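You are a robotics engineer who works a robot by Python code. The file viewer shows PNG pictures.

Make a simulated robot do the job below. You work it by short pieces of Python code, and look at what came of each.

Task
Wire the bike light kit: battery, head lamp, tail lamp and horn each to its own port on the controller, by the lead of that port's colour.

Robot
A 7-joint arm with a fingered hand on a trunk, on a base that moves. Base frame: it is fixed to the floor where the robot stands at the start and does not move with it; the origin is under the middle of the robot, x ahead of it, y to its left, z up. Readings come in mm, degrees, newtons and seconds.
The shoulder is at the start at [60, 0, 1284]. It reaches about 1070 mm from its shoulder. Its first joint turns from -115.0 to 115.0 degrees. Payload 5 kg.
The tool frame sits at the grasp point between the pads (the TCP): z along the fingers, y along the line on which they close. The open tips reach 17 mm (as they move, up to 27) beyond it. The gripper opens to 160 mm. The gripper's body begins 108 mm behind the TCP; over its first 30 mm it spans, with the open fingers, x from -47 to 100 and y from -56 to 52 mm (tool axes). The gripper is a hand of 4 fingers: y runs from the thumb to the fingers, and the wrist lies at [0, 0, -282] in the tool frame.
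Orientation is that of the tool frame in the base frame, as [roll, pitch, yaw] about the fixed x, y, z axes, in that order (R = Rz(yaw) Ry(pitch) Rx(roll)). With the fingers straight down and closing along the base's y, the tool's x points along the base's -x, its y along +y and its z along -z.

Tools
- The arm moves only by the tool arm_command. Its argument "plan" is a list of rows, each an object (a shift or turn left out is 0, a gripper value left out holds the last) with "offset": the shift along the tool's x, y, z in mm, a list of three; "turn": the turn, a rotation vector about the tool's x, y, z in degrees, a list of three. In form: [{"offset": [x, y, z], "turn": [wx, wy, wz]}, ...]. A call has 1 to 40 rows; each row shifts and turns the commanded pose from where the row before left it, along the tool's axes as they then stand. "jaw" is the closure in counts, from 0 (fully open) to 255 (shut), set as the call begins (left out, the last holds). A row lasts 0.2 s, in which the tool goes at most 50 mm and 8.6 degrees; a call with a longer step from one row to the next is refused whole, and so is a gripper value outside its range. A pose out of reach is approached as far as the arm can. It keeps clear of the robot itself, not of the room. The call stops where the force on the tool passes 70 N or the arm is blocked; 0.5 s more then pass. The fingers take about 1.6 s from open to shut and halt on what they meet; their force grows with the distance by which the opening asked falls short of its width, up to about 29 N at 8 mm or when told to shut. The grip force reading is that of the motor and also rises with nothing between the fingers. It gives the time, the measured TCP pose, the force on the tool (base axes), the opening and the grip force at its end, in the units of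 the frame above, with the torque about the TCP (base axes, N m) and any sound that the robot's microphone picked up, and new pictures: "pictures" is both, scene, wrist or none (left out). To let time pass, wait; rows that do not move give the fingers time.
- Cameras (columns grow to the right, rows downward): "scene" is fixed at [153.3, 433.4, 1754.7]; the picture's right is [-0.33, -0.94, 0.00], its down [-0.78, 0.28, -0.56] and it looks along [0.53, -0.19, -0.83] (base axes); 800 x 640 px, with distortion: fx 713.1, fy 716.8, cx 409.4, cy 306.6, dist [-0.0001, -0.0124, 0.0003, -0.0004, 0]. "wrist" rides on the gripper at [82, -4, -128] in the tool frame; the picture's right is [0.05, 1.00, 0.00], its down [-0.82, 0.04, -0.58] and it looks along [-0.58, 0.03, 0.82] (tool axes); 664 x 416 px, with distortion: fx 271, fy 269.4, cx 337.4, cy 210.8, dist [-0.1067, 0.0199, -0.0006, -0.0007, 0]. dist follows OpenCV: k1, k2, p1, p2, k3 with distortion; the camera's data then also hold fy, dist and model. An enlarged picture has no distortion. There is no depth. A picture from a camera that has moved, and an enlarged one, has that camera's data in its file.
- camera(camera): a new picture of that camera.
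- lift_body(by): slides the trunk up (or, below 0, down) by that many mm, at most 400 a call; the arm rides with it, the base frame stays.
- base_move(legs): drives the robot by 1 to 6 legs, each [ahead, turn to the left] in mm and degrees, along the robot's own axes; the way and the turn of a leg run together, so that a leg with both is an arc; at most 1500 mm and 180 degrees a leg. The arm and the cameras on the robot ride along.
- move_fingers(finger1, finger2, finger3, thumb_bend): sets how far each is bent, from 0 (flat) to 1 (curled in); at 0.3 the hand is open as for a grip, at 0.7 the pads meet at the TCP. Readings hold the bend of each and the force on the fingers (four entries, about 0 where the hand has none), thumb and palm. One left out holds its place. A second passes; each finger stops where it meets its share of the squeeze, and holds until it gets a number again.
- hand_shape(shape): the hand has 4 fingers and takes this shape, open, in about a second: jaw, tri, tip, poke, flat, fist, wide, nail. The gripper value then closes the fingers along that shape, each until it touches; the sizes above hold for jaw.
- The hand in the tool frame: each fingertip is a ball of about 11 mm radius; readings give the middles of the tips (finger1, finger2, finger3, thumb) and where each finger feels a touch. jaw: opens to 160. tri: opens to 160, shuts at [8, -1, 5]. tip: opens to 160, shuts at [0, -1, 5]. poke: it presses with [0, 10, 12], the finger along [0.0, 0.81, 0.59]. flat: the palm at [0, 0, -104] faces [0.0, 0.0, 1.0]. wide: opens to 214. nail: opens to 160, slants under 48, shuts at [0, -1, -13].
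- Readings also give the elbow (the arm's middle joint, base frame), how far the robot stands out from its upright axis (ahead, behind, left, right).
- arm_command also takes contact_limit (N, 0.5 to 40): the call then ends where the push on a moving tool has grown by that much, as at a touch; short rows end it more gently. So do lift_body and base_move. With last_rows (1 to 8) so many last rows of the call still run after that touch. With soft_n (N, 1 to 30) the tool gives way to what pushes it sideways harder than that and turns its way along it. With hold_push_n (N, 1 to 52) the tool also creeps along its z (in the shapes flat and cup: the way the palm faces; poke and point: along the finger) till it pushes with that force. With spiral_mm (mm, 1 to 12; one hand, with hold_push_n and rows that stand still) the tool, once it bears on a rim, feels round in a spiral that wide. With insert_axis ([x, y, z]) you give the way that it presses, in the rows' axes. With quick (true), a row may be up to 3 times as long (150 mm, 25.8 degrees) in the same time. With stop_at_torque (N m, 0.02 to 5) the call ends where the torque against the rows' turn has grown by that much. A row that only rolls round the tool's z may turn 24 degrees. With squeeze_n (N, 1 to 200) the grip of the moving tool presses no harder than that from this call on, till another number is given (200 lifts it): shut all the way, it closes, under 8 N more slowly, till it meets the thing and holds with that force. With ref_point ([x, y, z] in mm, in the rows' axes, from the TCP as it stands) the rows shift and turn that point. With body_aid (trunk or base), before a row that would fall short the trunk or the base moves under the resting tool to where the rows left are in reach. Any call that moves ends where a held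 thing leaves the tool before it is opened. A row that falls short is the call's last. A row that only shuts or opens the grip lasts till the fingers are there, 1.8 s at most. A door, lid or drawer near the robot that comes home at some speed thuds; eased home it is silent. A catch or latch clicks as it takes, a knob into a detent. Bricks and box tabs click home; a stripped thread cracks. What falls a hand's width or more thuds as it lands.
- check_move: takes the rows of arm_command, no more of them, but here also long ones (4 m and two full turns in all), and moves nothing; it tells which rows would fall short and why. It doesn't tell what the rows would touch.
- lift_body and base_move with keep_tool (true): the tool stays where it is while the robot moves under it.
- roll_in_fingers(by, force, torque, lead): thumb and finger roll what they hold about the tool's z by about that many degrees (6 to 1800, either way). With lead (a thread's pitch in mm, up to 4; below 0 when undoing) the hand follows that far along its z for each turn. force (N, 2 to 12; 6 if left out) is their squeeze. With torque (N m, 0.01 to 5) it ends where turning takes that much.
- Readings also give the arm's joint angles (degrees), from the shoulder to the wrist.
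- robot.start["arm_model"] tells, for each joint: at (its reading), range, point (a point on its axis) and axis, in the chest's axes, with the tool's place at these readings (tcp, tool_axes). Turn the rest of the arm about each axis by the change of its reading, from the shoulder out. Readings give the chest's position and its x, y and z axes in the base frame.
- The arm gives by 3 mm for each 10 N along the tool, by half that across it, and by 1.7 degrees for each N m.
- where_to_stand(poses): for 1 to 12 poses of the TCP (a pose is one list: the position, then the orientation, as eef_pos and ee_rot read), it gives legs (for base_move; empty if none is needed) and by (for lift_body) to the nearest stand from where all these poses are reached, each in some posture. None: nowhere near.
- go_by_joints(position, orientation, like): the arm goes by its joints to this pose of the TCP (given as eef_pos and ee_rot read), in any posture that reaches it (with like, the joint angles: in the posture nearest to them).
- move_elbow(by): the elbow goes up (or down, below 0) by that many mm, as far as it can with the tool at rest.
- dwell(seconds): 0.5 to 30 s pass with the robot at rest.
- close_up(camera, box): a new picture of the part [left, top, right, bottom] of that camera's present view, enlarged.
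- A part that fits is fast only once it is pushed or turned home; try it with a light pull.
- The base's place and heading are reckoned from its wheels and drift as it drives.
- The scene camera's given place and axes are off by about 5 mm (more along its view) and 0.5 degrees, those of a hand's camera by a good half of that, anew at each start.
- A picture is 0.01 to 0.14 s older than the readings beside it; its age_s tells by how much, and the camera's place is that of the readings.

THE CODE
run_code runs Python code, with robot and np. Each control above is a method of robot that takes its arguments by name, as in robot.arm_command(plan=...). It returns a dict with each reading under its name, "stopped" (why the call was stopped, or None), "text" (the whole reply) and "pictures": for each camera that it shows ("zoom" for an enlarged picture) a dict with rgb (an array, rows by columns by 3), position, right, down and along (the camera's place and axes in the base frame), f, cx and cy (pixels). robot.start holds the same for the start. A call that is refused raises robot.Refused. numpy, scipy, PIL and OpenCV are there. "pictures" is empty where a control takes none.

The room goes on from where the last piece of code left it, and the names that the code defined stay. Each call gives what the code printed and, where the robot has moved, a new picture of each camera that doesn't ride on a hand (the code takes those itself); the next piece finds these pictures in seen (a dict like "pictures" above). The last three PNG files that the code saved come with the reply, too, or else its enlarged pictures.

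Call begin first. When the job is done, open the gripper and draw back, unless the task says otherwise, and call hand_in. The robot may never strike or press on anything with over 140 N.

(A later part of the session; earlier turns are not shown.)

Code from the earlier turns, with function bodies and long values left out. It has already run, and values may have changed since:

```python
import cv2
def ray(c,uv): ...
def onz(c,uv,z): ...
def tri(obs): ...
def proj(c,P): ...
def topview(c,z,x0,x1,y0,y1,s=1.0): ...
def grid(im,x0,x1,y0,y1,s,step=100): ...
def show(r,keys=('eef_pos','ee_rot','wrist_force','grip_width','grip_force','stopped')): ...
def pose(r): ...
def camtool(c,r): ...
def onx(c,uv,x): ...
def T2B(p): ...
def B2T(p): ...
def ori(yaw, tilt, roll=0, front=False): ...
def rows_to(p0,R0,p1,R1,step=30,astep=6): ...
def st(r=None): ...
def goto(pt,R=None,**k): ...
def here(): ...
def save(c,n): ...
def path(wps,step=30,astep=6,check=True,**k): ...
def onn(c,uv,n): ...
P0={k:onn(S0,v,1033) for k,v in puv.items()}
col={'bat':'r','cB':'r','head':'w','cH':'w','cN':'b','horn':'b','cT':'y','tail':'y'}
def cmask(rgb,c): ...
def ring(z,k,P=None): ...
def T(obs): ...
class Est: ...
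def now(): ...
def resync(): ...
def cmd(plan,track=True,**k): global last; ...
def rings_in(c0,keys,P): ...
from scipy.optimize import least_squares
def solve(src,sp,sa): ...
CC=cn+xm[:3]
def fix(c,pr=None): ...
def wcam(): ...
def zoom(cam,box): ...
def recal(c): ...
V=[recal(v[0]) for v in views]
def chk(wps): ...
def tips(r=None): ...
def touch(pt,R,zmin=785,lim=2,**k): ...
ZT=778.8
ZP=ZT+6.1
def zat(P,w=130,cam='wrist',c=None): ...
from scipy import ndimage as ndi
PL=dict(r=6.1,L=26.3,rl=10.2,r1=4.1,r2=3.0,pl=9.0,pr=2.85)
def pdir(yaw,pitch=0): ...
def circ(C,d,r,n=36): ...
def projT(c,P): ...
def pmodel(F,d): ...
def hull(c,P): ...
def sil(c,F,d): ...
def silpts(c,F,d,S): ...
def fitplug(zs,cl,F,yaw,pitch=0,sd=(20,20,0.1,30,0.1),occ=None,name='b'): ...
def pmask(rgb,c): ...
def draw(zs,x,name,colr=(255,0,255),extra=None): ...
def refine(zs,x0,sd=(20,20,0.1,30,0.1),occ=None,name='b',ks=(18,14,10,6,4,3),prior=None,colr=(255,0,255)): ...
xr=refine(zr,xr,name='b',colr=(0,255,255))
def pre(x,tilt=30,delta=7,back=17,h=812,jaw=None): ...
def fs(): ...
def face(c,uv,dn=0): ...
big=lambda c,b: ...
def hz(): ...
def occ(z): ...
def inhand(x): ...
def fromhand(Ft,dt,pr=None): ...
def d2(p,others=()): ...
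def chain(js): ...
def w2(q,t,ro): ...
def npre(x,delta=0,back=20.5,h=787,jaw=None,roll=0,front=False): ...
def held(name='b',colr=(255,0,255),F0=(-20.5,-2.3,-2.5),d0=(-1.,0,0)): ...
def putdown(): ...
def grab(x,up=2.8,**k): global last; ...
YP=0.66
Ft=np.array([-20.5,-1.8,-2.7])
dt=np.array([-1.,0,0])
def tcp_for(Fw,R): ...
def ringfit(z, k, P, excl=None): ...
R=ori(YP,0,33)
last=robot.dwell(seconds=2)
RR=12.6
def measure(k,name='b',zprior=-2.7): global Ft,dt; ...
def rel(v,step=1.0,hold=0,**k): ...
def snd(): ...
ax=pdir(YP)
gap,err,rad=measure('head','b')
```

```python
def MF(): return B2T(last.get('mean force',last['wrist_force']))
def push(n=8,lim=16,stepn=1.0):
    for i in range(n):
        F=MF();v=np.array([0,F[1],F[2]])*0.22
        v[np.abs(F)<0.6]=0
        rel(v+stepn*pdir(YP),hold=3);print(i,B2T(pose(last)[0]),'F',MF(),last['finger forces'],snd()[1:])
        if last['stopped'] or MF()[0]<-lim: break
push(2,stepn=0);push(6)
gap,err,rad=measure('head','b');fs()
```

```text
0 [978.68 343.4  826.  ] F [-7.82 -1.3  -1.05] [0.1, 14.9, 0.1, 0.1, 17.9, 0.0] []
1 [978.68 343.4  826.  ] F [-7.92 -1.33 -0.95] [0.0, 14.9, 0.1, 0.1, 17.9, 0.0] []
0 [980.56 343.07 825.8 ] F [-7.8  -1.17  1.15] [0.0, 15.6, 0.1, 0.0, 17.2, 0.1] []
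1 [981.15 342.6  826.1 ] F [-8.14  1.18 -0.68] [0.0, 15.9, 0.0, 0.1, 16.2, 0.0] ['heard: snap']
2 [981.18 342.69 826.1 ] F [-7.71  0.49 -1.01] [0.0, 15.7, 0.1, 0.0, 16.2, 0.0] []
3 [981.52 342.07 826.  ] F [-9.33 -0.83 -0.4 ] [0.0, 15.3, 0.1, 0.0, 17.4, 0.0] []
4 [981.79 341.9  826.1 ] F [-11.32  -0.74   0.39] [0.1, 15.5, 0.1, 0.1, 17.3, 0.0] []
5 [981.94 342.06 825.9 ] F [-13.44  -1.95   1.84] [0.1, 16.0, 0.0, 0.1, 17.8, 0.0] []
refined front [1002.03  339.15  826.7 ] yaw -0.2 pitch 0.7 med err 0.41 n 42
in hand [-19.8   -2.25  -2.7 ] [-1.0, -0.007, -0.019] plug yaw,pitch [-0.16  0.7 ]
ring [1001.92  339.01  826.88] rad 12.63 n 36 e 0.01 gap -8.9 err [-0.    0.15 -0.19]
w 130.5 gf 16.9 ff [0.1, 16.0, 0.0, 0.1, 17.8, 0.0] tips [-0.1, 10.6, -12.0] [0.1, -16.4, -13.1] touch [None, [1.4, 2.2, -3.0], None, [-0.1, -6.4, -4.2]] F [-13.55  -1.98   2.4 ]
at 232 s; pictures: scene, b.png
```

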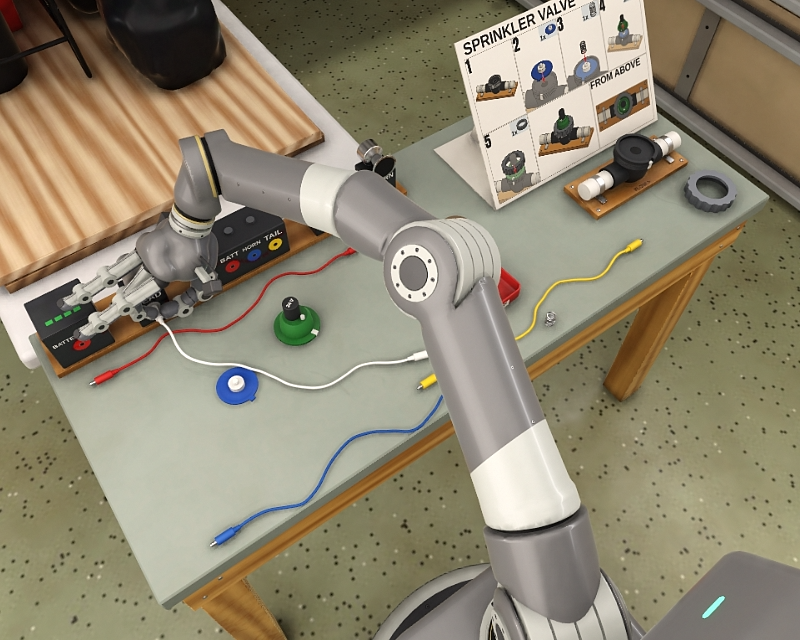

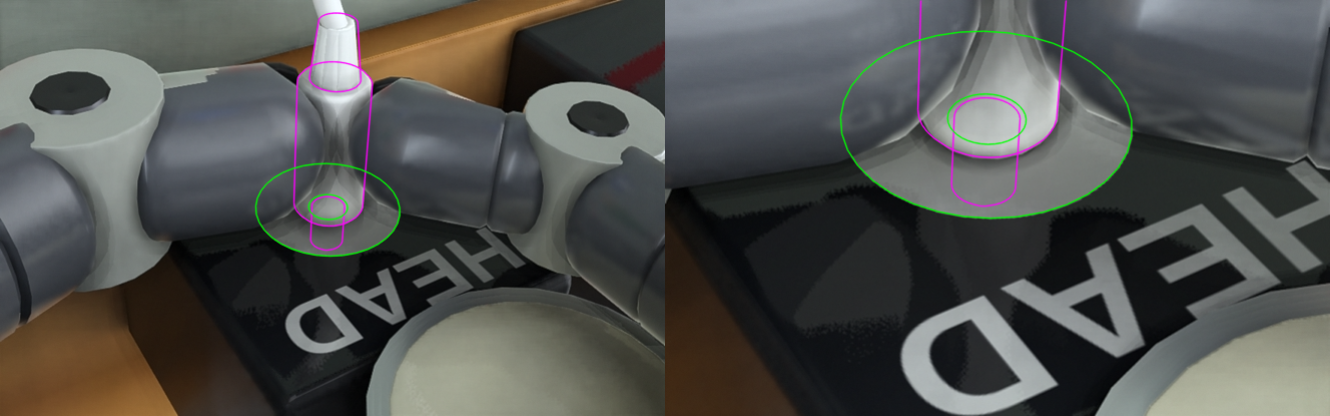

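```python
def unload():
    for i in range(4):
        F=MF()
        if np.linalg.norm(F)<1.0: break
        rel(F*np.array([0.42,0.22,0.22]),hold=3)
    print('unloaded',MF())
def pulltest(k):
    unload()
    for i in range(4):
        rel(-0.8*pdir(YP),hold=3);print('pull',MF(),snd()[1:])
        if MF()[0]>2.5: break
    g=measure(k,None)[0];unload();return g
def release():
    cmd([{}]*4,jaw=220);fs()
    rel([-3,0,0],step=3);rel([0,0,26],step=4,contact_limit=4);print(last['stopped'],last.get('touch'))
    rel([-40,0,25],step=10)
print(pulltest('head'))
release()
save(zat(P0['head']+[-15,0,0],w=150),'a')
goto([880,380,930],ori(0,10,0));st()
save(wcam(),'b')
```

```text
unloaded [-0.23  0.26  0.63]
pull [3.33 1.2  0.43] []
refined front [1002.    339.    826.81] yaw 0.1 pitch 0.9 med err 0.53 n 41
in hand [-19.84  -2.09  -2.7 ] [-1.0, -0.003, -0.017] plug yaw,pitch [0.05 0.94]
ring [1002.07  339.05  826.79] rad 12.61 n 36 e 0.02 gap -8.5 err [-0.    0.41 -0.57]
unloaded [-0.65  0.37  0.25]
-8.525136197225773
w 20.3 gf 0.1 ff [0.0, 0.0, 0.0, 0.1, 0.0, 0.0] tips [0.2, 20.3, -11.5] [-0.6, -25.1, -12.6] touch None F [ 0.16  0.58 -0.1 ]
None None
t 248.2 T [881.79 378.92 929.9 ] rot [179.7, 10.0, -164.2] F [0.22 0.04 0.1 ] w 20.3 gf 0.1 J [1.7, 28.9, 32.8, 83.0, -42.7, 75.8, -76.6] stop None
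at 248 s; pictures: scene, a.png, b.png
```

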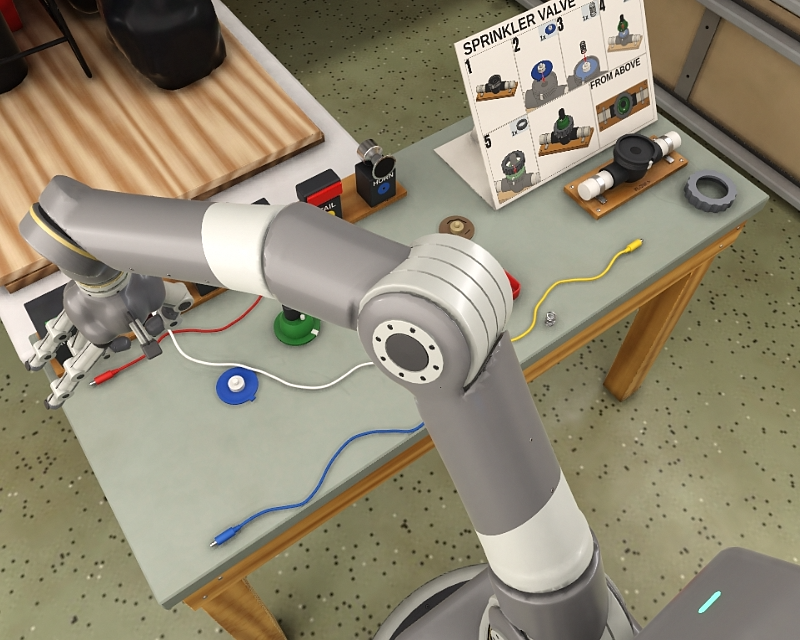

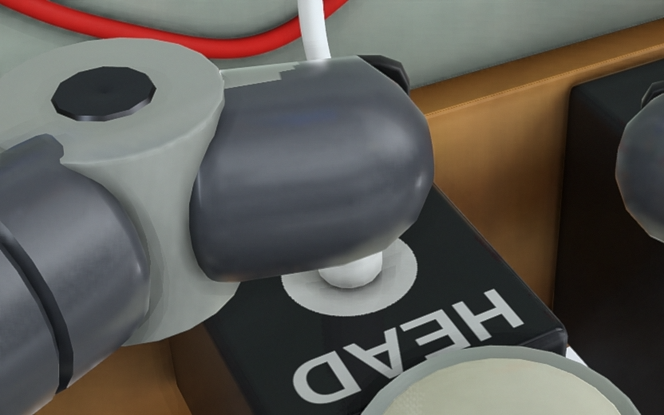

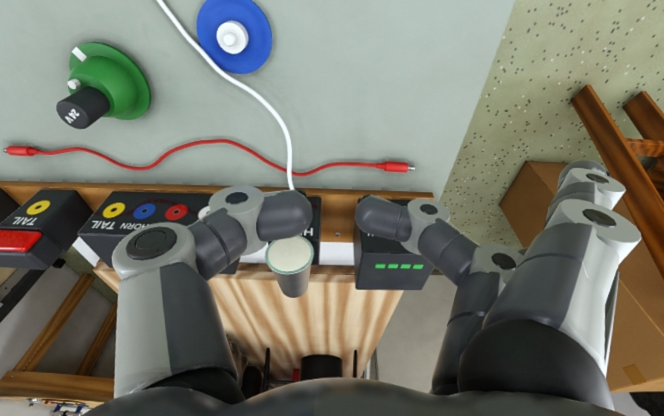

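```python
path([([800,200,930],ori(-30,0)),([720,45,880],ori(-90,0))],jaw=216);st()
c=wcam();save(c,'a')
def blobs(c,cl,zp=ZP):
    m=pmask(c['rgb'],cl);d=ndi.distance_transform_edt(m);out=[]
    mx=(d==ndi.maximum_filter(d,15))&(d>2.5)
    for v,u in zip(*np.nonzero(mx)):
        P=onz(c,(float(u),float(v)),zp);r=d[v,u]*np.linalg.norm(P-c['position'])/c['f']
        if 4<r<10 and all(np.linalg.norm(B2T(P)-o)>15 for o in out): out.append(B2T(P))
    return out
print({k:blobs(c,k) for k in 'wyb'})
```

```text
t 252.1 T [719.18  45.19 876.5 ] rot [179.7, -0.3, 105.7] F [-0.55  0.26 -0.2 ] w 23.0 gf 0.0 J [26.4, 9.0, 12.0, 114.4, -19.9, 66.3, -31.5] stop None
{'w': [array([883.46, 156.14, 784.9 ]), array([841.53, 142.29, 784.9 ]), array([664.19,  51.69, 784.9 ]), array([664.67,  36.65, 784.9 ]), array([711.78,  34.94, 784.9 ]), array([706.88,  18.39, 784.9 ])], 'y': [array([665.79,  50.89, 784.9 ]), array([ 676.23, -395.28,  784.9 ])], 'b': []}
at 252 s; pictures: scene, a.png
```

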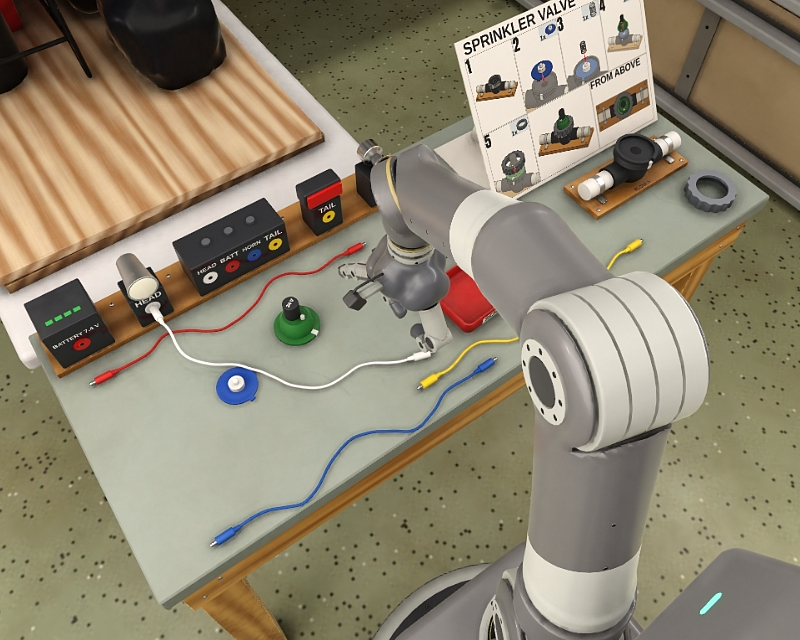

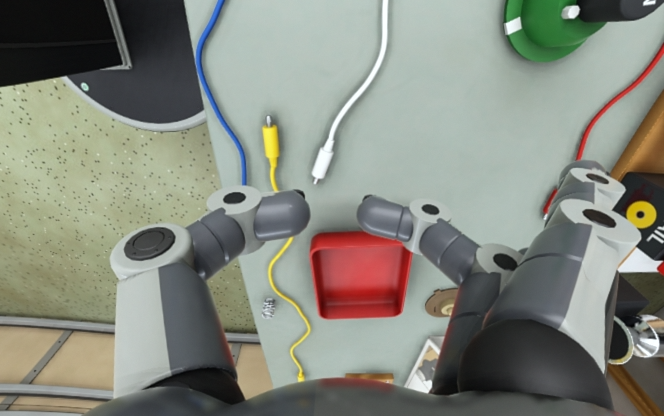

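```python
def findplug(cl,G,yaw,name='a',w=125):
    z=zat(G,w=w)
    x=fitplug(z,cl,np.array(G)+13*pdir(yaw),yaw,name=None)
    return refine(z,x,name=name,colr=(255,0,255) if cl!='r' else (0,255,255))
goto([712,36,815],ori(-100,0),step=10);print(last.get('touch'))
xw2=findplug('w',[710,30,ZP],-108)
```

```text
None
plug front [705.86  14.22 784.88] yaw -105.9 pitch -0.0 med err 1.96 n 109
refined front [705.6   14.4  784.87] yaw -107.4 pitch -0.0 med err 0.43 n 110
at 254 s; pictures: scene, a.png
```

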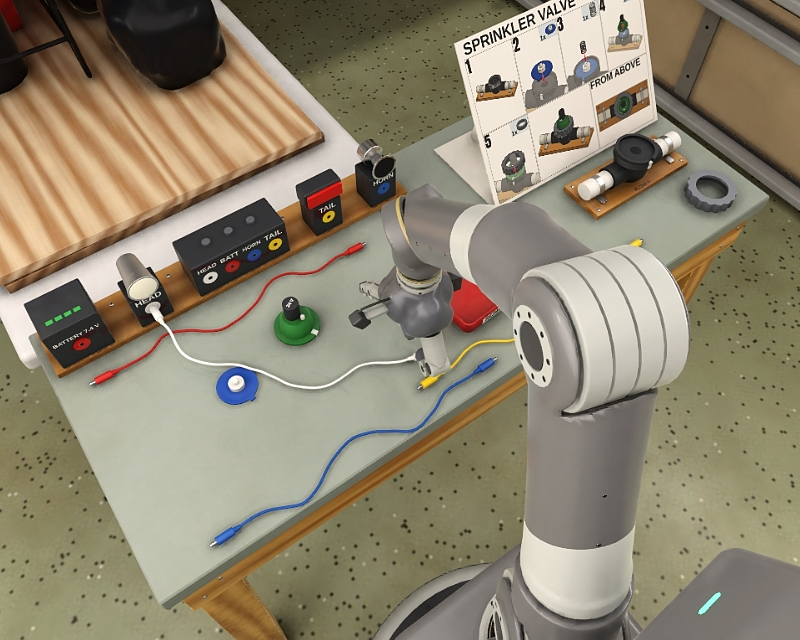

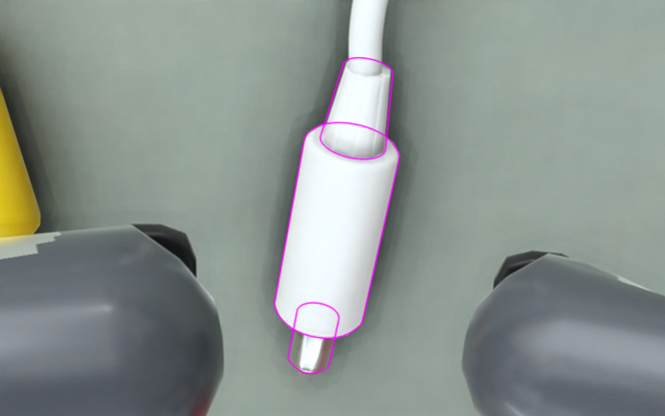

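```python
print('tray rim',[B2T(onz(c,uv,808)) for uv in [(312,240),(412,243),(402,317),(320,319)]])
def grab(x,up=2.8,**k):
    global last
    tcp=npre(x,h=790,**k)
    goto([tcp[0],tcp[1],777],step=1.5,contact_limit=2);zt_=pose(last)[0][2];print('down',here(),last.get('touch'))
    if zt_<781.5: cmd([{'offset':[0,0,-up]},{}])
    cmd([{}]*6,jaw=255,squeeze_n=5);print('shut',B2T(pose(last)[0]));fs()
    cmd([{}]*3,jaw=255,squeeze_n=9)
    goto(here()+[0,0,16],step=8);fs()
    for s in (13,17): cmd([{}]*4,jaw=255,squeeze_n=s)
    flat();fs();print(last['fingertips'])
def flat():
    global last
    for i in range(3):
        last=robot.move_fingers(finger1=0,finger3=0);last=robot.dwell(seconds=1.5)
        if last['bend'][2]<0.03: break
grab(xw2,back=20,delta=9);Ft,dt=held()
```

```text
tray rim [array([702.15, -43.27, 808.  ]), array([798.79, -43.09, 808.  ]), array([ 813.78, -167.18,  808.  ]), array([ 711.39, -174.24,  808.  ])]
down [714.34  33.25 786.  ] [None, None, None, [-0.5, -49.5, -6.3]]
shut [715.57  32.08 786.2 ]
w 1.9 gf 4.8 ff [2.3, 4.7, 2.1, 0.0, 4.7, 0.0] tips [0.4, 9.4, -11.2] [0.0, -17.3, -12.6] touch [[29.0, 105.8, 8.4], [-1.7, 3.3, -0.8], [-30.3, 104.5, 7.6], [-2.9, -9.0, -1.4]] F [ 1.91 -0.23  4.  ]
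w 1.4 gf 9.0 ff [0.0, 8.2, 0.0, 0.0, 8.2, 0.0] tips [0.4, 9.4, -11.2] [0.0, -17.3, -12.6] touch [None, [-1.7, 2.9, -1.0], None, [-1.6, -8.3, -1.0]] F [ 0.81 -0.44 -0.5 ]
w 131.3 gf 15.7 ff [0.0, 15.4, 0.0, 0.1, 15.4, 0.0] tips [0.4, 9.4, -11.2] [0.0, -17.3, -12.6] touch [None, [-1.9, 2.6, -1.4], None, [-2.0, -8.2, -0.1]] F [-0.46  0.96  0.  ]
[[29.7, 126.4, -15.7], [0.4, 9.4, -11.2], [-30.2, 125.7, -15.5], [0.0, -17.3, -12.6]]
refined front [709.82  12.7  799.87] yaw -98.1 pitch 0.8 med err 0.68 n 40
in hand [-21.32  -2.95   1.99] [-1.0, 0.008, -0.016]
at 267 s; pictures: scene, b.png
```

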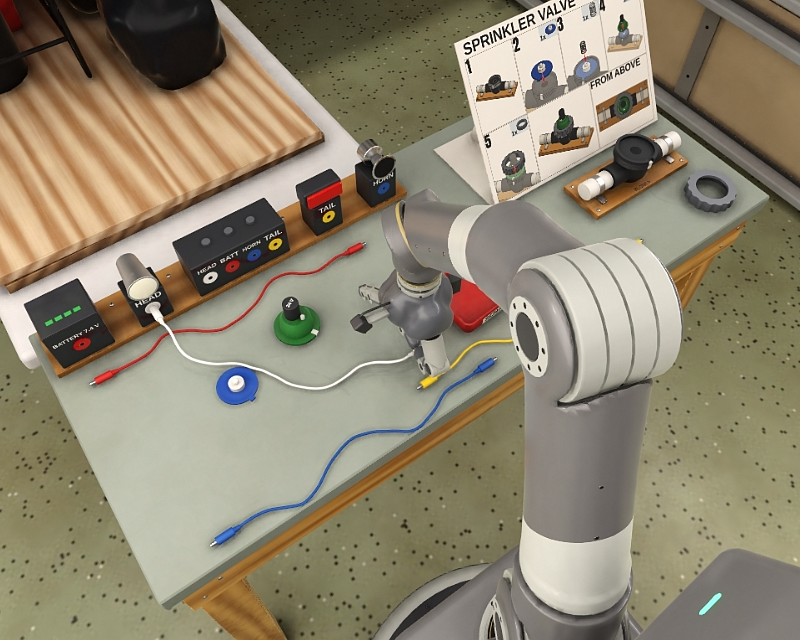

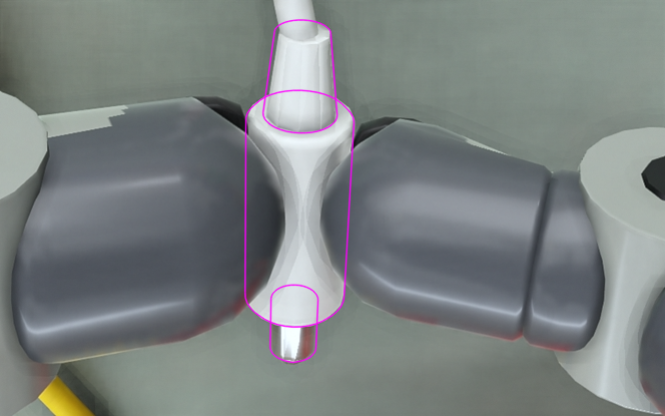

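```python
goto([755,55,800],step=8)
x=fromhand(Ft,dt)
putdown()
xw2=findplug('w',[x[0]+2,x[1]+13,ZP],x[3])
grab(xw2,back=20);Ft,dt=held()
```

```text
plug front [747.33  30.18 784.89] yaw -94.9 pitch -0.0 med err 2.76 n 109
refined front [748.95  31.3  784.89] yaw -93.3 pitch -0.0 med err 0.46 n 109
down [752.01  50.66 777.4 ] [None, None, None, [-0.4, -25.2, -1.1]]
shut [754.51  49.95 783.4 ]
w 3.9 gf 4.6 ff [0.9, 4.1, 3.6, 0.1, 4.4, 0.0] tips [0.1, 11.1, -12.3] [-0.2, -16.0, -14.4] touch [[30.1, 111.4, 5.1], [-0.3, 4.5, -3.8], [-30.0, 108.8, 4.9], [0.4, -7.4, -3.9]] F [ 1.29 -0.57  4.7 ]
w 3.3 gf 9.3 ff [0.0, 7.7, 0.0, 0.0, 7.7, 0.0] tips [0.1, 11.1, -12.3] [-0.2, -16.0, -14.4] touch [None, [-0.1, 3.8, -2.8], None, [0.2, -7.0, -3.6]] F [-0.52 -0.37 -1.5 ]
w 130.2 gf 14.5 ff [0.0, 14.5, 0.0, 0.0, 14.3, 0.0] tips [0.0, 10.5, -11.4] [0.0, -15.0, -13.3] touch [None, [0.2, 4.0, -2.2], None, [0.7, -7.2, -1.9]] F [ 0.92 -0.78 -0.2 ]
[[30.5, 126.4, -17.2], [0.0, 10.5, -11.4], [-29.5, 127.9, -16.9], [0.0, -15.0, -13.3]]
refined front [751.13  30.36 796.98] yaw -93.2 pitch 2.6 med err 0.80 n 39
in hand [-20.24  -1.5   -0.71] [-0.999, -0.003, -0.047]
at 287 s; pictures: scene, a.png, b.png
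```

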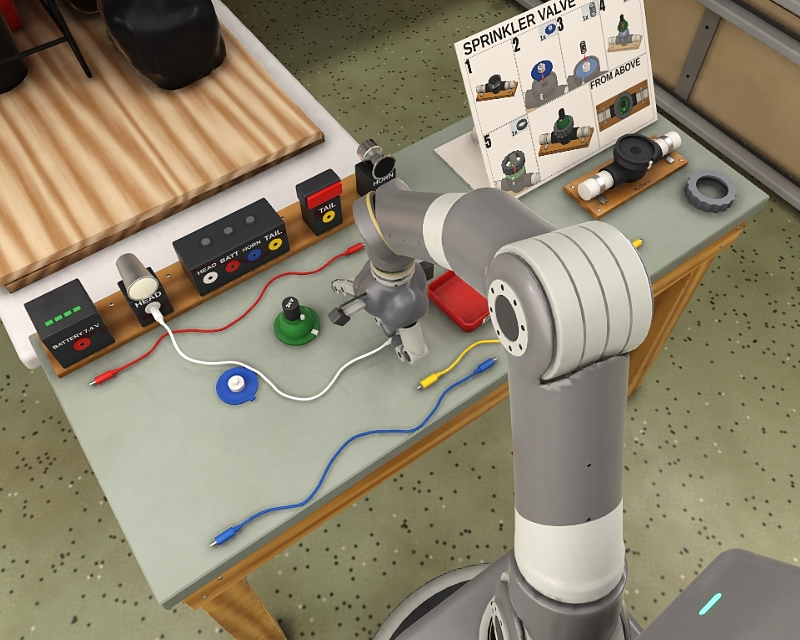

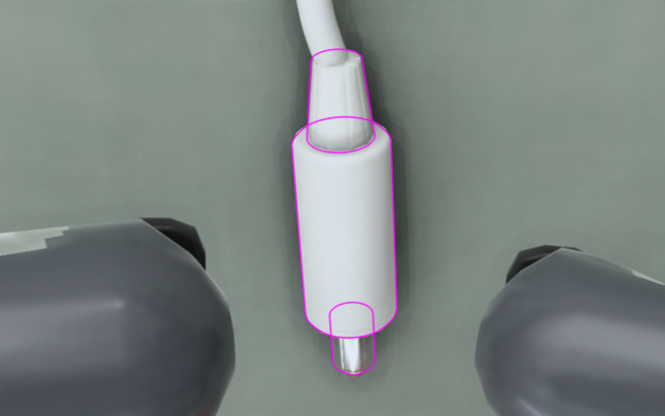

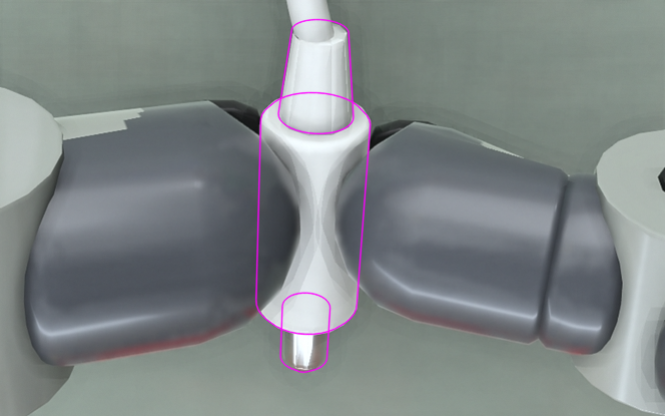

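```python
def setF(bias=-1.1):
    global Ft,dt,ZPR
    ZPR=Ft[2]+bias;v=Ft-CC;Ft=CC+v*(ZPR-CC[2])/v[2];dt=np.array([-1.,0,0]);print('Ft',Ft)
setF()
R=ori(YP,0,42)
W=[([760,90,900],ori(-85,0)),([800,200,970],ori(-40,0,10)),([900,245,950],ori(YP,0,35)),(tcp_for(P0['cH']+[-45,0,0],R),R)]
print(chk(W+[(tcp_for(P0['cH'],R),R)]))
path(W[:3],step=15,astep=4);st();fs()
s1=robot.camera(camera='scene')['pictures']['scene'];save(s1,'c')
path(W[3:],step=10,astep=3,contact_limit=5);st();fs();print(last['fingertips'])
save(wcam(),'a')
gap,err,rad=measure('cH','b',ZPR)
```

```text
Ft [-19.34  -1.51  -1.81]
every row is in reach
t 294.2 T [899.08 243.19 950.5 ] rot [144.9, -0.3, -163.8] F [-0.12 -0.8  -0.3 ] w 130.2 gf 15.4 J [29.3, 35.6, 34.0, 77.3, -8.7, 87.4, -121.4] stop None
   >> touch: [-, [0.0, 4.5, -1.7], -, [0.2, -6.7, -2.3]]
w 130.2 gf 15.4 ff [0.1, 15.0, 0.0, 0.0, 15.0, 0.1] tips [0.0, 10.5, -11.4] [0.0, -15.0, -13.3] touch [None, [0.0, 4.5, -1.7], None, [0.2, -6.7, -2.3]] F [-0.12 -0.8  -0.3 ]
t 299.8 T [938.47 240.98 827.3 ] rot [138.0, -0.3, -163.4] F [ 0.36 -0.21  0.3 ] w 130.2 gf 15.4 J [29.4, 51.3, 34.0, 73.9, -5.0, 78.5, -126.0] stop None
   >> touch: [-, [-0.5, 4.2, -1.7], -, [0.1, -6.1, -2.6]]
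w 130.2 gf 15.4 ff [0.1, 15.0, 0.1, 0.0, 15.1, 0.0] tips [0.0, 10.5, -11.4] [0.0, -15.0, -13.3] touch [None, [-0.5, 4.2, -1.7], None, [0.1, -6.1, -2.6]] F [ 0.36 -0.21  0.3 ]
[[30.5, 126.4, -17.2], [0.0, 10.5, -11.4], [-29.5, 127.9, -16.9], [0.0, -15.0, -13.3]]
refined front [957.8  239.01 827.48] yaw 0.4 pitch -0.2 med err 0.47 n 37
in hand [-19.21  -1.47  -1.81] [-1.0, -0.005, -0.006] plug yaw,pitch [ 0.38 -0.25]
ring [1002.2   239.62  828.23] rad 12.72 n 92 e 0.03 gap 35.5 err [-0.    0.22  0.71]
at 300 s; pictures: scene, c.png, a.png, b.png
```

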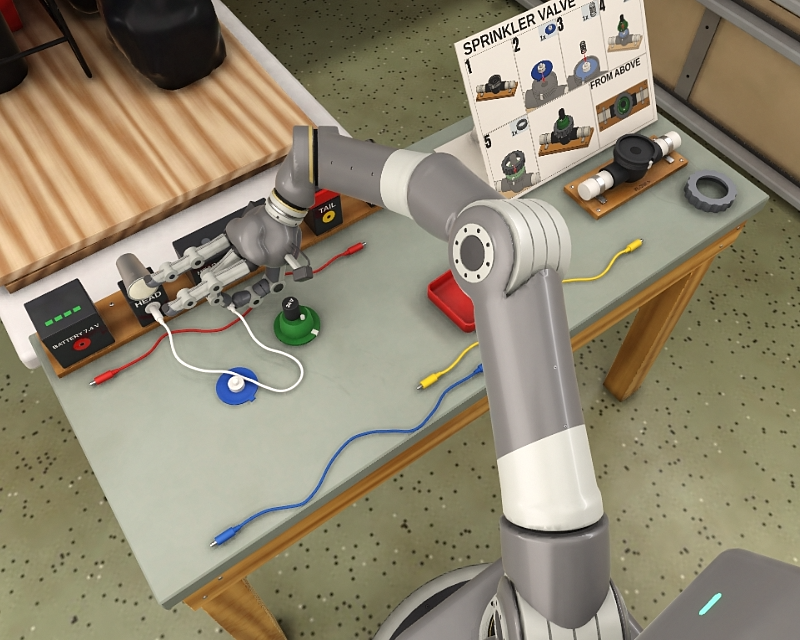

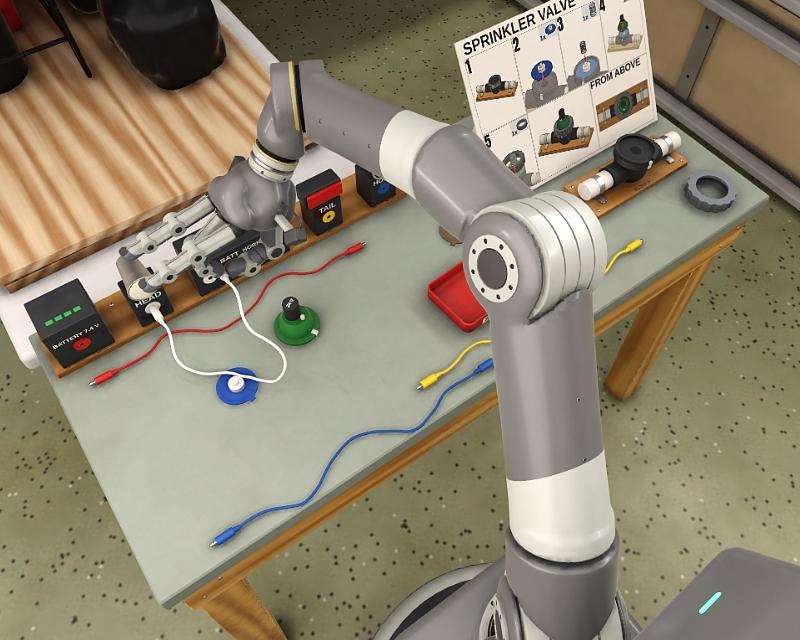

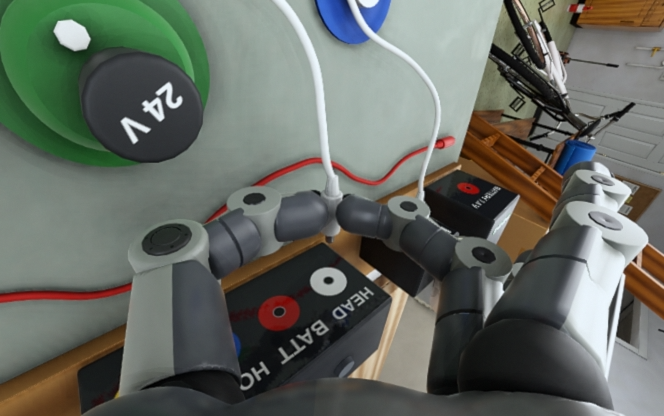

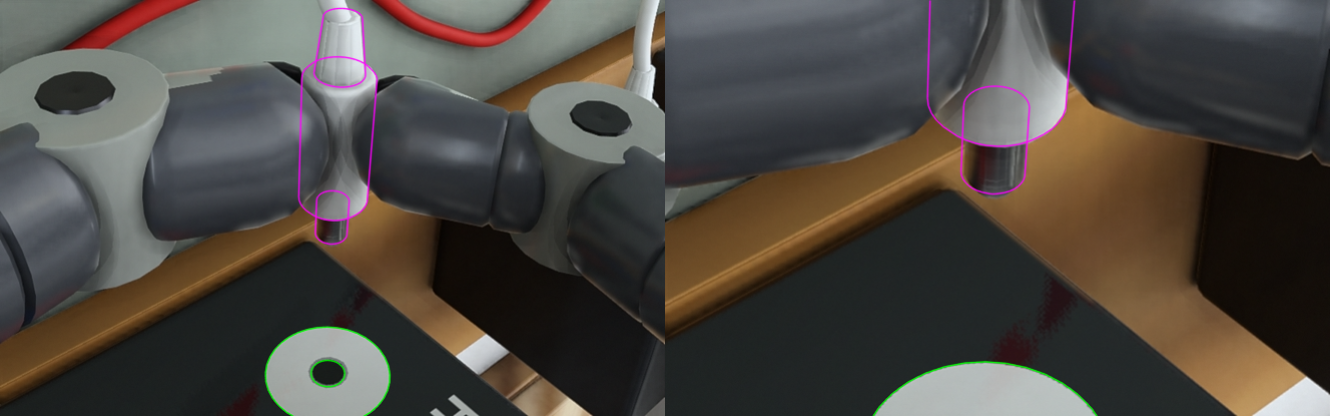

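```python
def approach(k):
    gap,err,rad=measure(k,None,ZPR)
    if gap>14:
        rel(err+(gap-12)*pdir(YP),step=3,contact_limit=3);assert not last['stopped'],last['text']
        gap,err,rad=measure(k,None,ZPR)
    rel(err+(gap-2.5)*pdir(YP),step=2,contact_limit=3);assert not last['stopped'],last['text']
    gap,err,rad=measure(k,'a',ZPR);fs()
    if np.linalg.norm(err)>0.5:
        rel(err*0.8,hold=1);gap,err,rad=measure(k,'a',ZPR)
    return gap,err
def insert(k,n=16,lim=13):
    snap=False;rel([0,0,0],hold=2)
    for i in range(n):
        F=MF();v=np.array([0,F[1],F[2]])*0.22;v[np.abs(F)<0.6]=0
        rel(v+(1.5 if not snap else 1.0)*pdir(YP),hold=3);s=snd()[1:];snap|=any('snap' in q for q in s)
        print(i,B2T(pose(last)[0]),'F',MF(),last['finger forces'],s)
        ff=last['finger forces']
        if last['stopped'] or MF()[0]<-lim or max(ff[0],ff[2],ff[5])>1.5: break
    g=measure(k,'b',ZPR)[0];fs();return snap,g
print(approach('cH'))
print(insert('cH'))
```

```text
refined front [957.83 238.97 827.44] yaw 0.1 pitch -0.1 med err 0.58 n 38
in hand [-19.24  -1.53  -1.81] [-1.0, -0.007, -0.01] plug yaw,pitch [ 0.14 -0.14]
ring [1002.19  239.62  828.23] rad 12.72 n 92 e 0.03 gap 35.5 err [-0.    0.29  0.73]
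refined front [981.82 240.76 825.05] yaw 0.5 pitch -0.1 med err 0.81 n 38
in hand [-19.28  -1.43  -1.81] [-1.0, -0.001, -0.007] plug yaw,pitch [ 0.5  -0.14]
ring [1003.23  239.28  827.03] rad 12.63 n 120 e 0.04 gap 12.7 err [ 0.02 -1.42  1.69]
refined front [991.79 238.54 828.57] yaw 0.9 pitch -0.1 med err 0.37 n 30
in hand [-19.15  -1.35  -1.81] [-1.0, 0.005, -0.004] plug yaw,pitch [ 0.85 -0.12]
ring [1003.97  239.03  828.99] rad 12.55 n 79 e 0.02 gap 3.3 err [-0.    0.41  0.34]
w 130.2 gf 14.8 ff [0.0, 15.0, 0.0, 0.0, 15.2, 0.1] tips [0.0, 10.5, -11.4] [0.0, -15.0, -13.3] touch [None, [0.5, 3.9, -2.3], None, [-0.1, -7.0, -2.8]] F [ 0.03 -0.63  0.4 ]
refined front [991.54 238.17 827.31] yaw 0.9 pitch 0.1 med err 0.46 n 31
in hand [-19.15  -1.31  -1.81] [-1.0, 0.006, -0.004] plug yaw,pitch [0.91 0.13]
ring [1004.05  238.84  826.8 ] rad 12.54 n 78 e 0.02 gap 3.6 err [-0.01  0.54 -0.6 ]
(np.float64(3.585616128463637), array([-0.01,  0.54, -0.6 ]))
0 [973.17 240.2  827.3 ] F [ 0.12  0.08 -0.24] [0.1, 15.0, 0.0, 0.0, 15.2, 0.0] []
1 [974.56 241.06 827.7 ] F [ 0.05 -0.31 -0.1 ] [0.0, 15.1, 0.1, 0.0, 15.3, 0.0] []
2 [974.76 242.14 828.2 ] F [ 0.05  0.26 -1.19] [0.1, 15.2, 0.0, 0.0, 17.0, 0.0] []
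3 [976.46 241.55 827.1 ] F [-2.1  -0.67 -2.1 ] [0.0, 15.0, 0.0, 0.1, 17.8, 0.1] []
4 [978.11 241.5  827.2 ] F [-3.6   0.39 -1.28] [0.0, 15.3, 0.0, 0.0, 16.9, 0.1] []
5 [980.38 241.07 828.2 ] F [-5.65  0.13 -0.14] [0.0, 15.4, 0.1, 0.1, 16.7, 0.0] []
6 [980.79 241.06 828.1 ] F [-7.42 -0.14 -0.22] [0.0, 15.3, 0.0, 0.0, 16.8, 0.1] []
7 [980.13 241.66 827.3 ] F [-9.47 -0.52  0.39] [0.0, 15.6, 0.0, 0.0, 16.6, 0.0] []
8 [980.45 241.67 827.3 ] F [-10.21  -0.47   0.01] [0.0, 15.6, 0.0, 0.0, 16.6, 0.0] []
9 [984.42 241.38 826.9 ] F [-7.87 -0.64 -0.39] [0.1, 15.8, 0.0, 0.1, 17.1, 0.1] ['heard: snap']
10 [985.36 242.15 827.6 ] F [-8.12  0.02 -0.54] [0.0, 15.8, 0.0, 0.0, 17.2, 0.0] []
11 [985.49 242.22 827.6 ] F [-11.03  -0.15  -0.61] [0.1, 15.7, 0.0, 0.0, 17.1, 0.0] []
12 [986.54 241.92 828.5 ] F [-12.39   0.09  -0.72] [0.1, 15.9, 0.1, 0.0, 16.9, 0.1] []
13 [986.76 241.97 828.3 ] F [-13.43   0.15   1.33] [0.0, 16.7, 0.0, 0.0, 16.4, 0.1] []
refined front [1005.2   240.36  827.93] yaw 0.4 pitch 0.1 med err 0.79 n 44
in hand [-17.83  -1.58  -1.81] [-1.0, -0.001, -0.012] plug yaw,pitch [0.42 0.09]
ring [1004.11  239.44  828.94] rad 12.53 n 28 e 0.02 gap -9.5 err [ 0.   -0.38  0.47]
w 129.9 gf 16.8 ff [0.0, 16.7, 0.0, 0.0, 16.4, 0.1] tips [0.0, 10.5, -11.4] [0.9, -16.5, -12.6] touch [None, [0.7, 4.9, -3.1], None, [0.3, -7.2, -3.2]] F [-13.25  -0.2    1.6 ]
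(True, np.float64(-9.525721375409468))
at 320 s; pictures: scene, a.png, b.png
```

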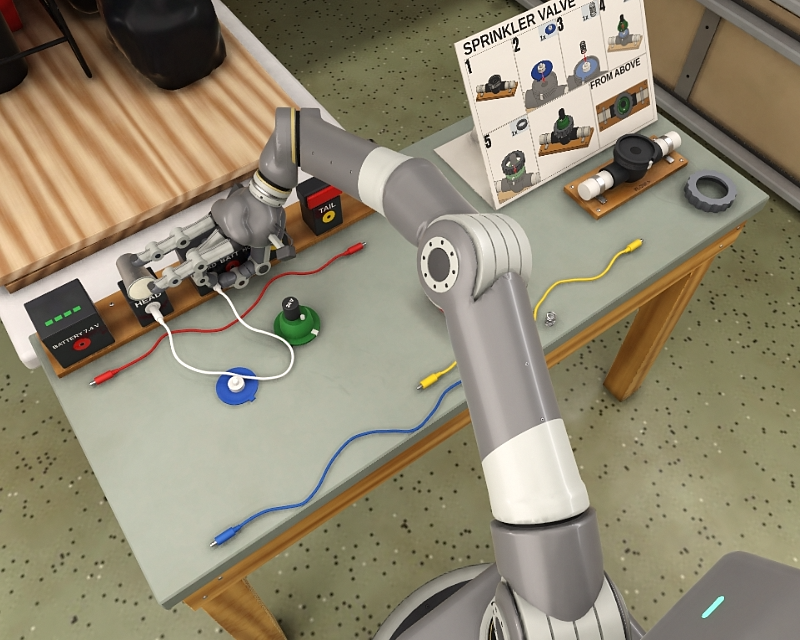

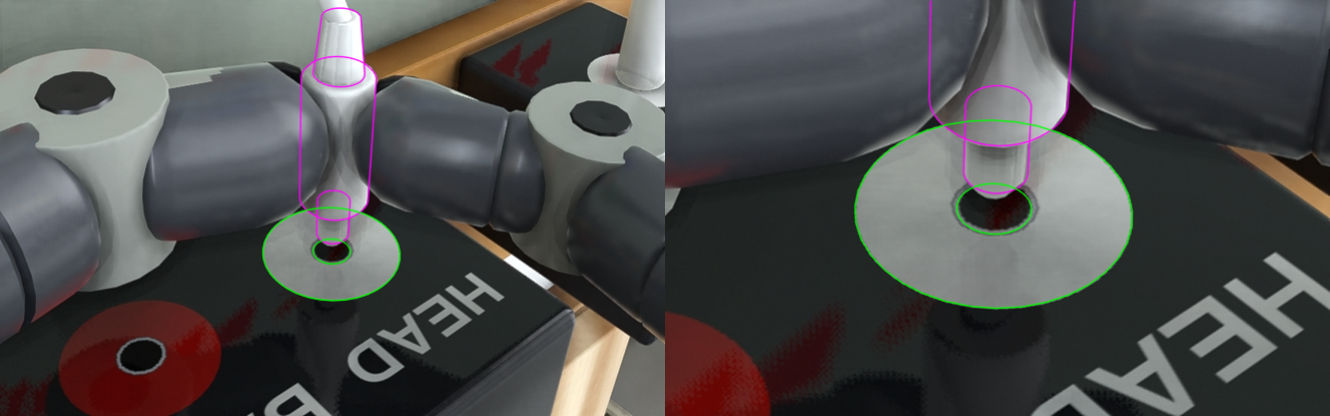

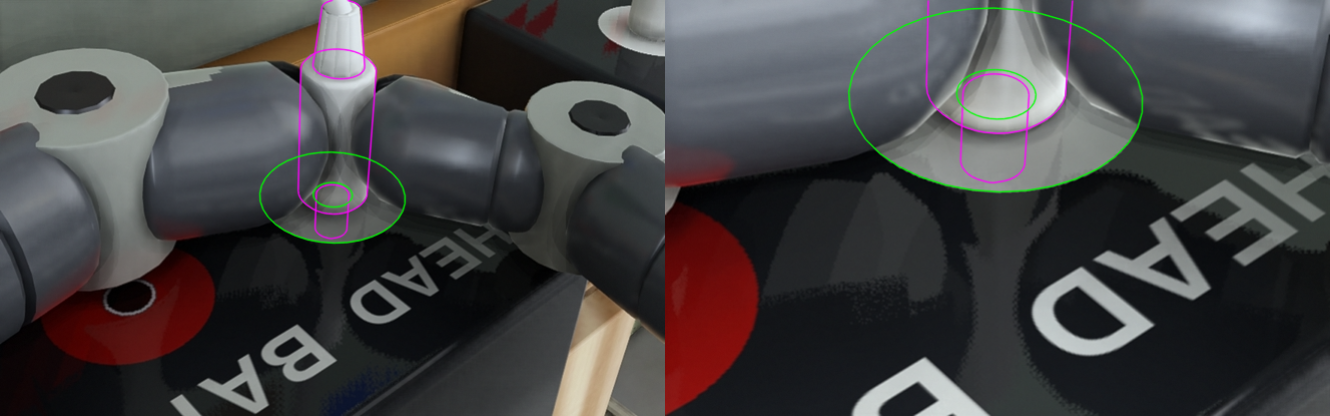

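```python
def pulltest(k):
    unload()
    for i in range(4):
        rel(-0.8*pdir(YP),hold=3);print('pull',MF(),snd()[1:])
        if MF()[0]>2.5: break
    g=measure(k,None,ZPR)[0];unload();return g
print(pulltest('cH'))
release()
goto([900,300,940],ori(0,10,0));
save(wcam(),'a')
goto([900,450,900],ori(0,10,0),jaw=120);st()
c=wcam();save(c,'b')
xr=findplug('r',xr[:3]-[0,13,0],89,name='c')
print('board front',[B2T(onz(c,uv,ZT)) for uv in []])
```

```text
unloaded [-0.21  0.8   0.55]
pull [ 1.82  1.61 -1.03] []
pull [ 4.76  1.37 -1.4 ] []
refined front [1004.79  239.87  828.34] yaw 0.1 pitch 0.3 med err 0.70 n 39
in hand [-17.88  -1.59  -1.81] [-1.0, -0.005, -0.016] plug yaw,pitch [0.07 0.25]
ring [1003.77  239.21  829.22] rad 12.57 n 22 e 0.01 gap -9.6 err [ 0.   -0.21  0.46]
unloaded [-0.92  0.07 -0.34]
-9.616675448724472
w 21.7 gf 0.1 ff [0.0, 0.0, 0.0, 0.0, 0.1, 0.0] tips [0.5, 22.1, -11.9] [-0.1, -23.2, -13.9] touch None F [-0.62 -0.34  0.5 ]
None None
t 340.0 T [899.5  450.71 899.3 ] rot [-179.9, 10.1, -164.5] F [-0.18 -0.26  0.  ] w 84.0 gf 0.0 J [-13.9, 35.4, 20.8, 74.3, -40.4, 76.0, -73.6] stop None
plug front [959.22 464.07 784.87] yaw 89.0 pitch -0.0 med err 0.53 n 86
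refined front [959.24 464.11 784.87] yaw 89.2 pitch 0.0 med err 0.48 n 86
board front []
at 340 s; pictures: scene, a.png, b.png, c.png
```

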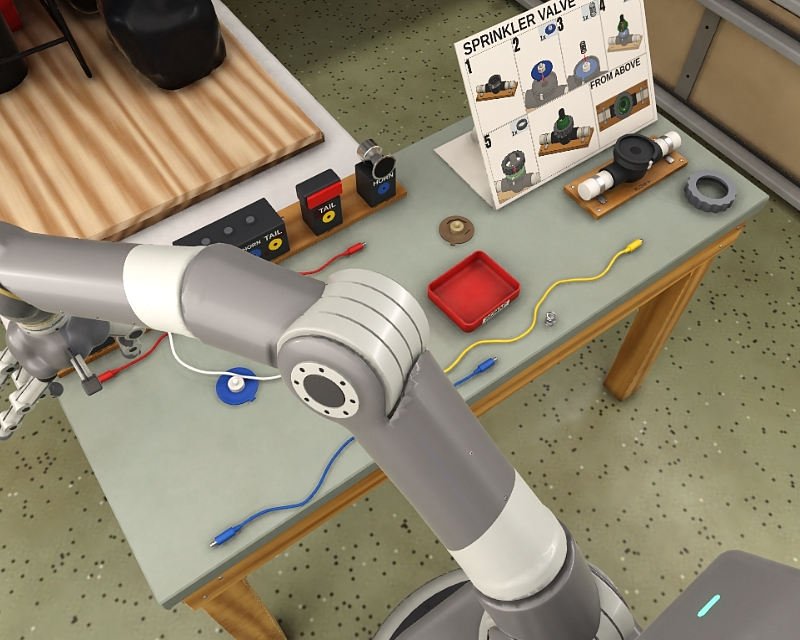

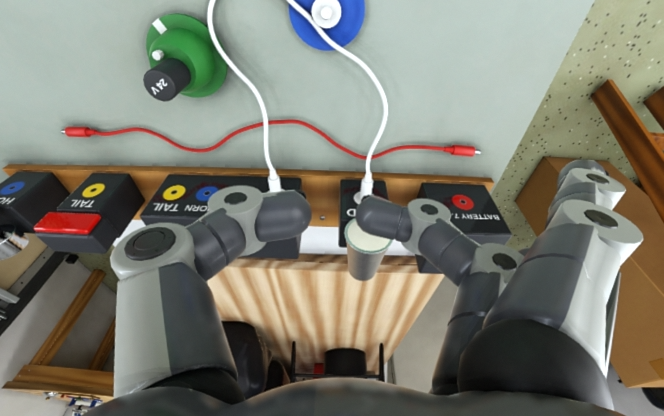

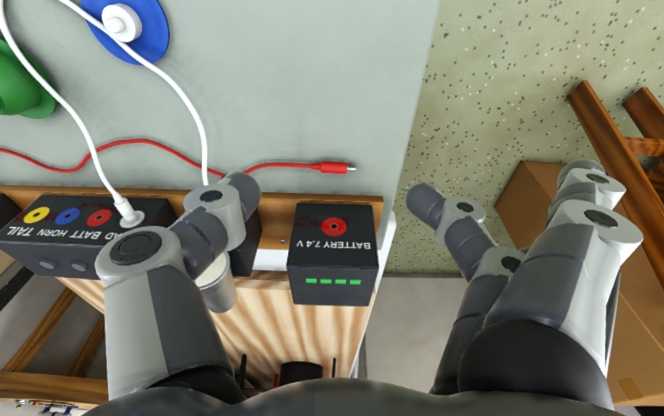

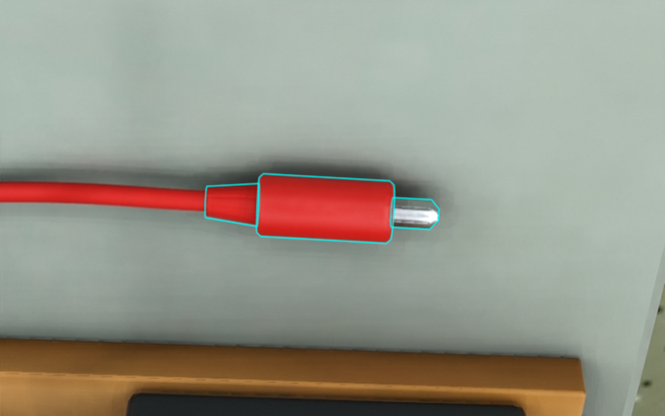

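```python
z=zat(xr[:3]-[0,13,0],w=125);print('board foot',B2T(onz(z,(400,352),ZT)))
goto([975,452,850],ori(0,20),jaw=238);flat();print(last['fingertips'])
goto([985,452,815],step=6,contact_limit=3);print(last['stopped'])
save(zat([975,452,ZP],w=170),'a')
goto([985,452,779],step=1.5,contact_limit=2);st();fs()
save(zat([975,452,ZP],w=170),'b')
```

```text
board foot [1001.17  466.87  778.8 ]
[[29.8, 128.0, -17.8], [0.5, 11.4, -15.0], [-30.1, 125.4, -17.2], [0.7, -24.6, -15.9]]
None
t 350.9 T [986.03 452.   778.5 ] rot [180.0, 19.8, -164.5] F [-0.18 -0.99  1.7 ] w 140.7 gf 0.7 J [-15.7, 47.8, 16.6, 72.4, -43.3, 53.7, -61.1] stop None
   >> touch: [-, -, -, [8.0, -16.2, -4.5]]
w 140.7 gf 0.7 ff [0.0, 0.0, 0.1, 0.1, 1.7, 0.1] tips [0.5, 11.4, -15.0] [0.7, -24.6, -15.9] touch [None, None, None, [8.0, -16.2, -4.5]] F [-0.18 -0.99  1.7 ]
at 351 s; pictures: scene, a.png, b.png
```

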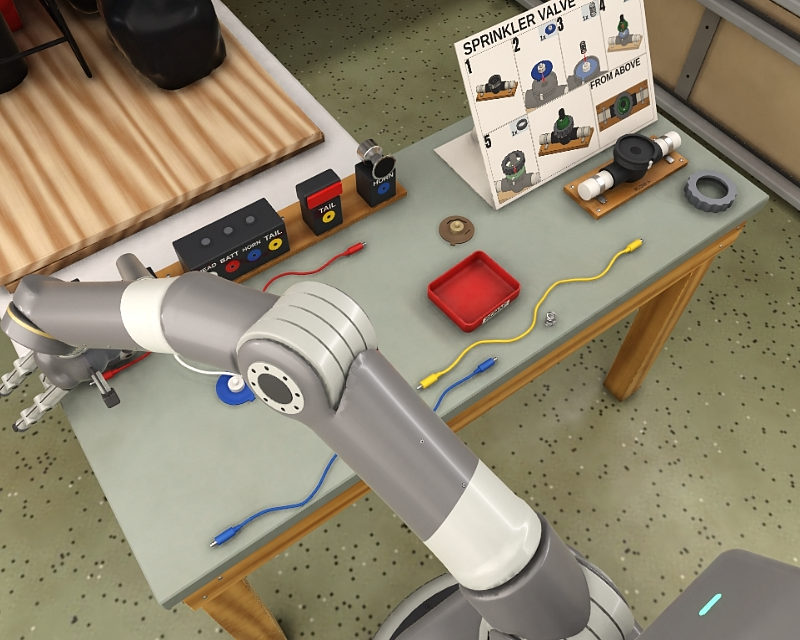

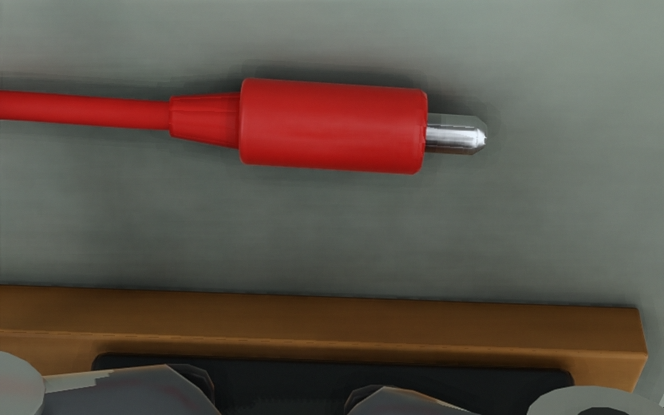

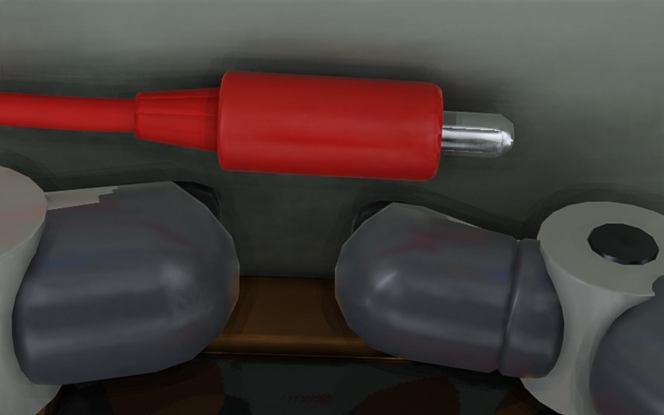

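```python
rel([0,2,1.2])
ims=[]
for i in range(3):
    rel([-24,-2,0],step=4,contact_limit=4);print(last['stopped'],here());fs();ims.append(zoom('wrist',[250,130,420,236])['rgb'])
    if last['stopped']: break
rel([5,0,0],step=3);rel([0,0,40],step=10);ims.append(wcam()['rgb'])
ims=[cv2.resize(i,(664,416)) for i in ims]
while len(ims)<4: ims.append(ims[0]*0)
save(np.vstack([np.hstack(ims[:2]),np.hstack(ims[2:])]),'a')
print(blobs(wcam(),'r'))
```

```text
None [961.   452.23 779.91]
w 140.4 gf 0.1 ff [0.0, 0.1, 0.1, 0.0, 1.1, 0.1] tips [0.5, 11.4, -15.0] [-0.5, -26.1, -14.7] touch [None, None, None, [7.6, -15.3, -3.9]] F [0.55 1.2  2.  ]
None [937.06 450.18 779.97]
w 140.4 gf 1.3 ff [0.0, 0.0, 0.1, 0.0, 2.3, 0.0] tips [0.5, 11.4, -15.0] [-0.5, -26.1, -14.7] touch [None, None, None, [8.2, -16.9, -3.6]] F [0.66 0.13 1.8 ]
None [913.2  448.32 779.97]
w 140.5 gf 0.4 ff [0.0, 0.0, 0.0, 0.0, 0.2, 0.0] tips [0.5, 11.4, -15.0] [-0.5, -26.1, -14.7] touch None F [-0.26  0.91  0.3 ]
[array([853.91, 594.41, 784.9 ]), array([868.65, 620.39, 784.9 ]), array([896.47, 452.98, 784.9 ]), array([899.5 , 437.67, 784.9 ]), array([900.49, 658.25, 784.9 ]), array([910.09, 671.8 , 784.9 ]), array([941.17, 210.97, 784.9 ]), array([957.69, 183.81, 784.9 ])]
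at 359 s; pictures: scene, a.png
```

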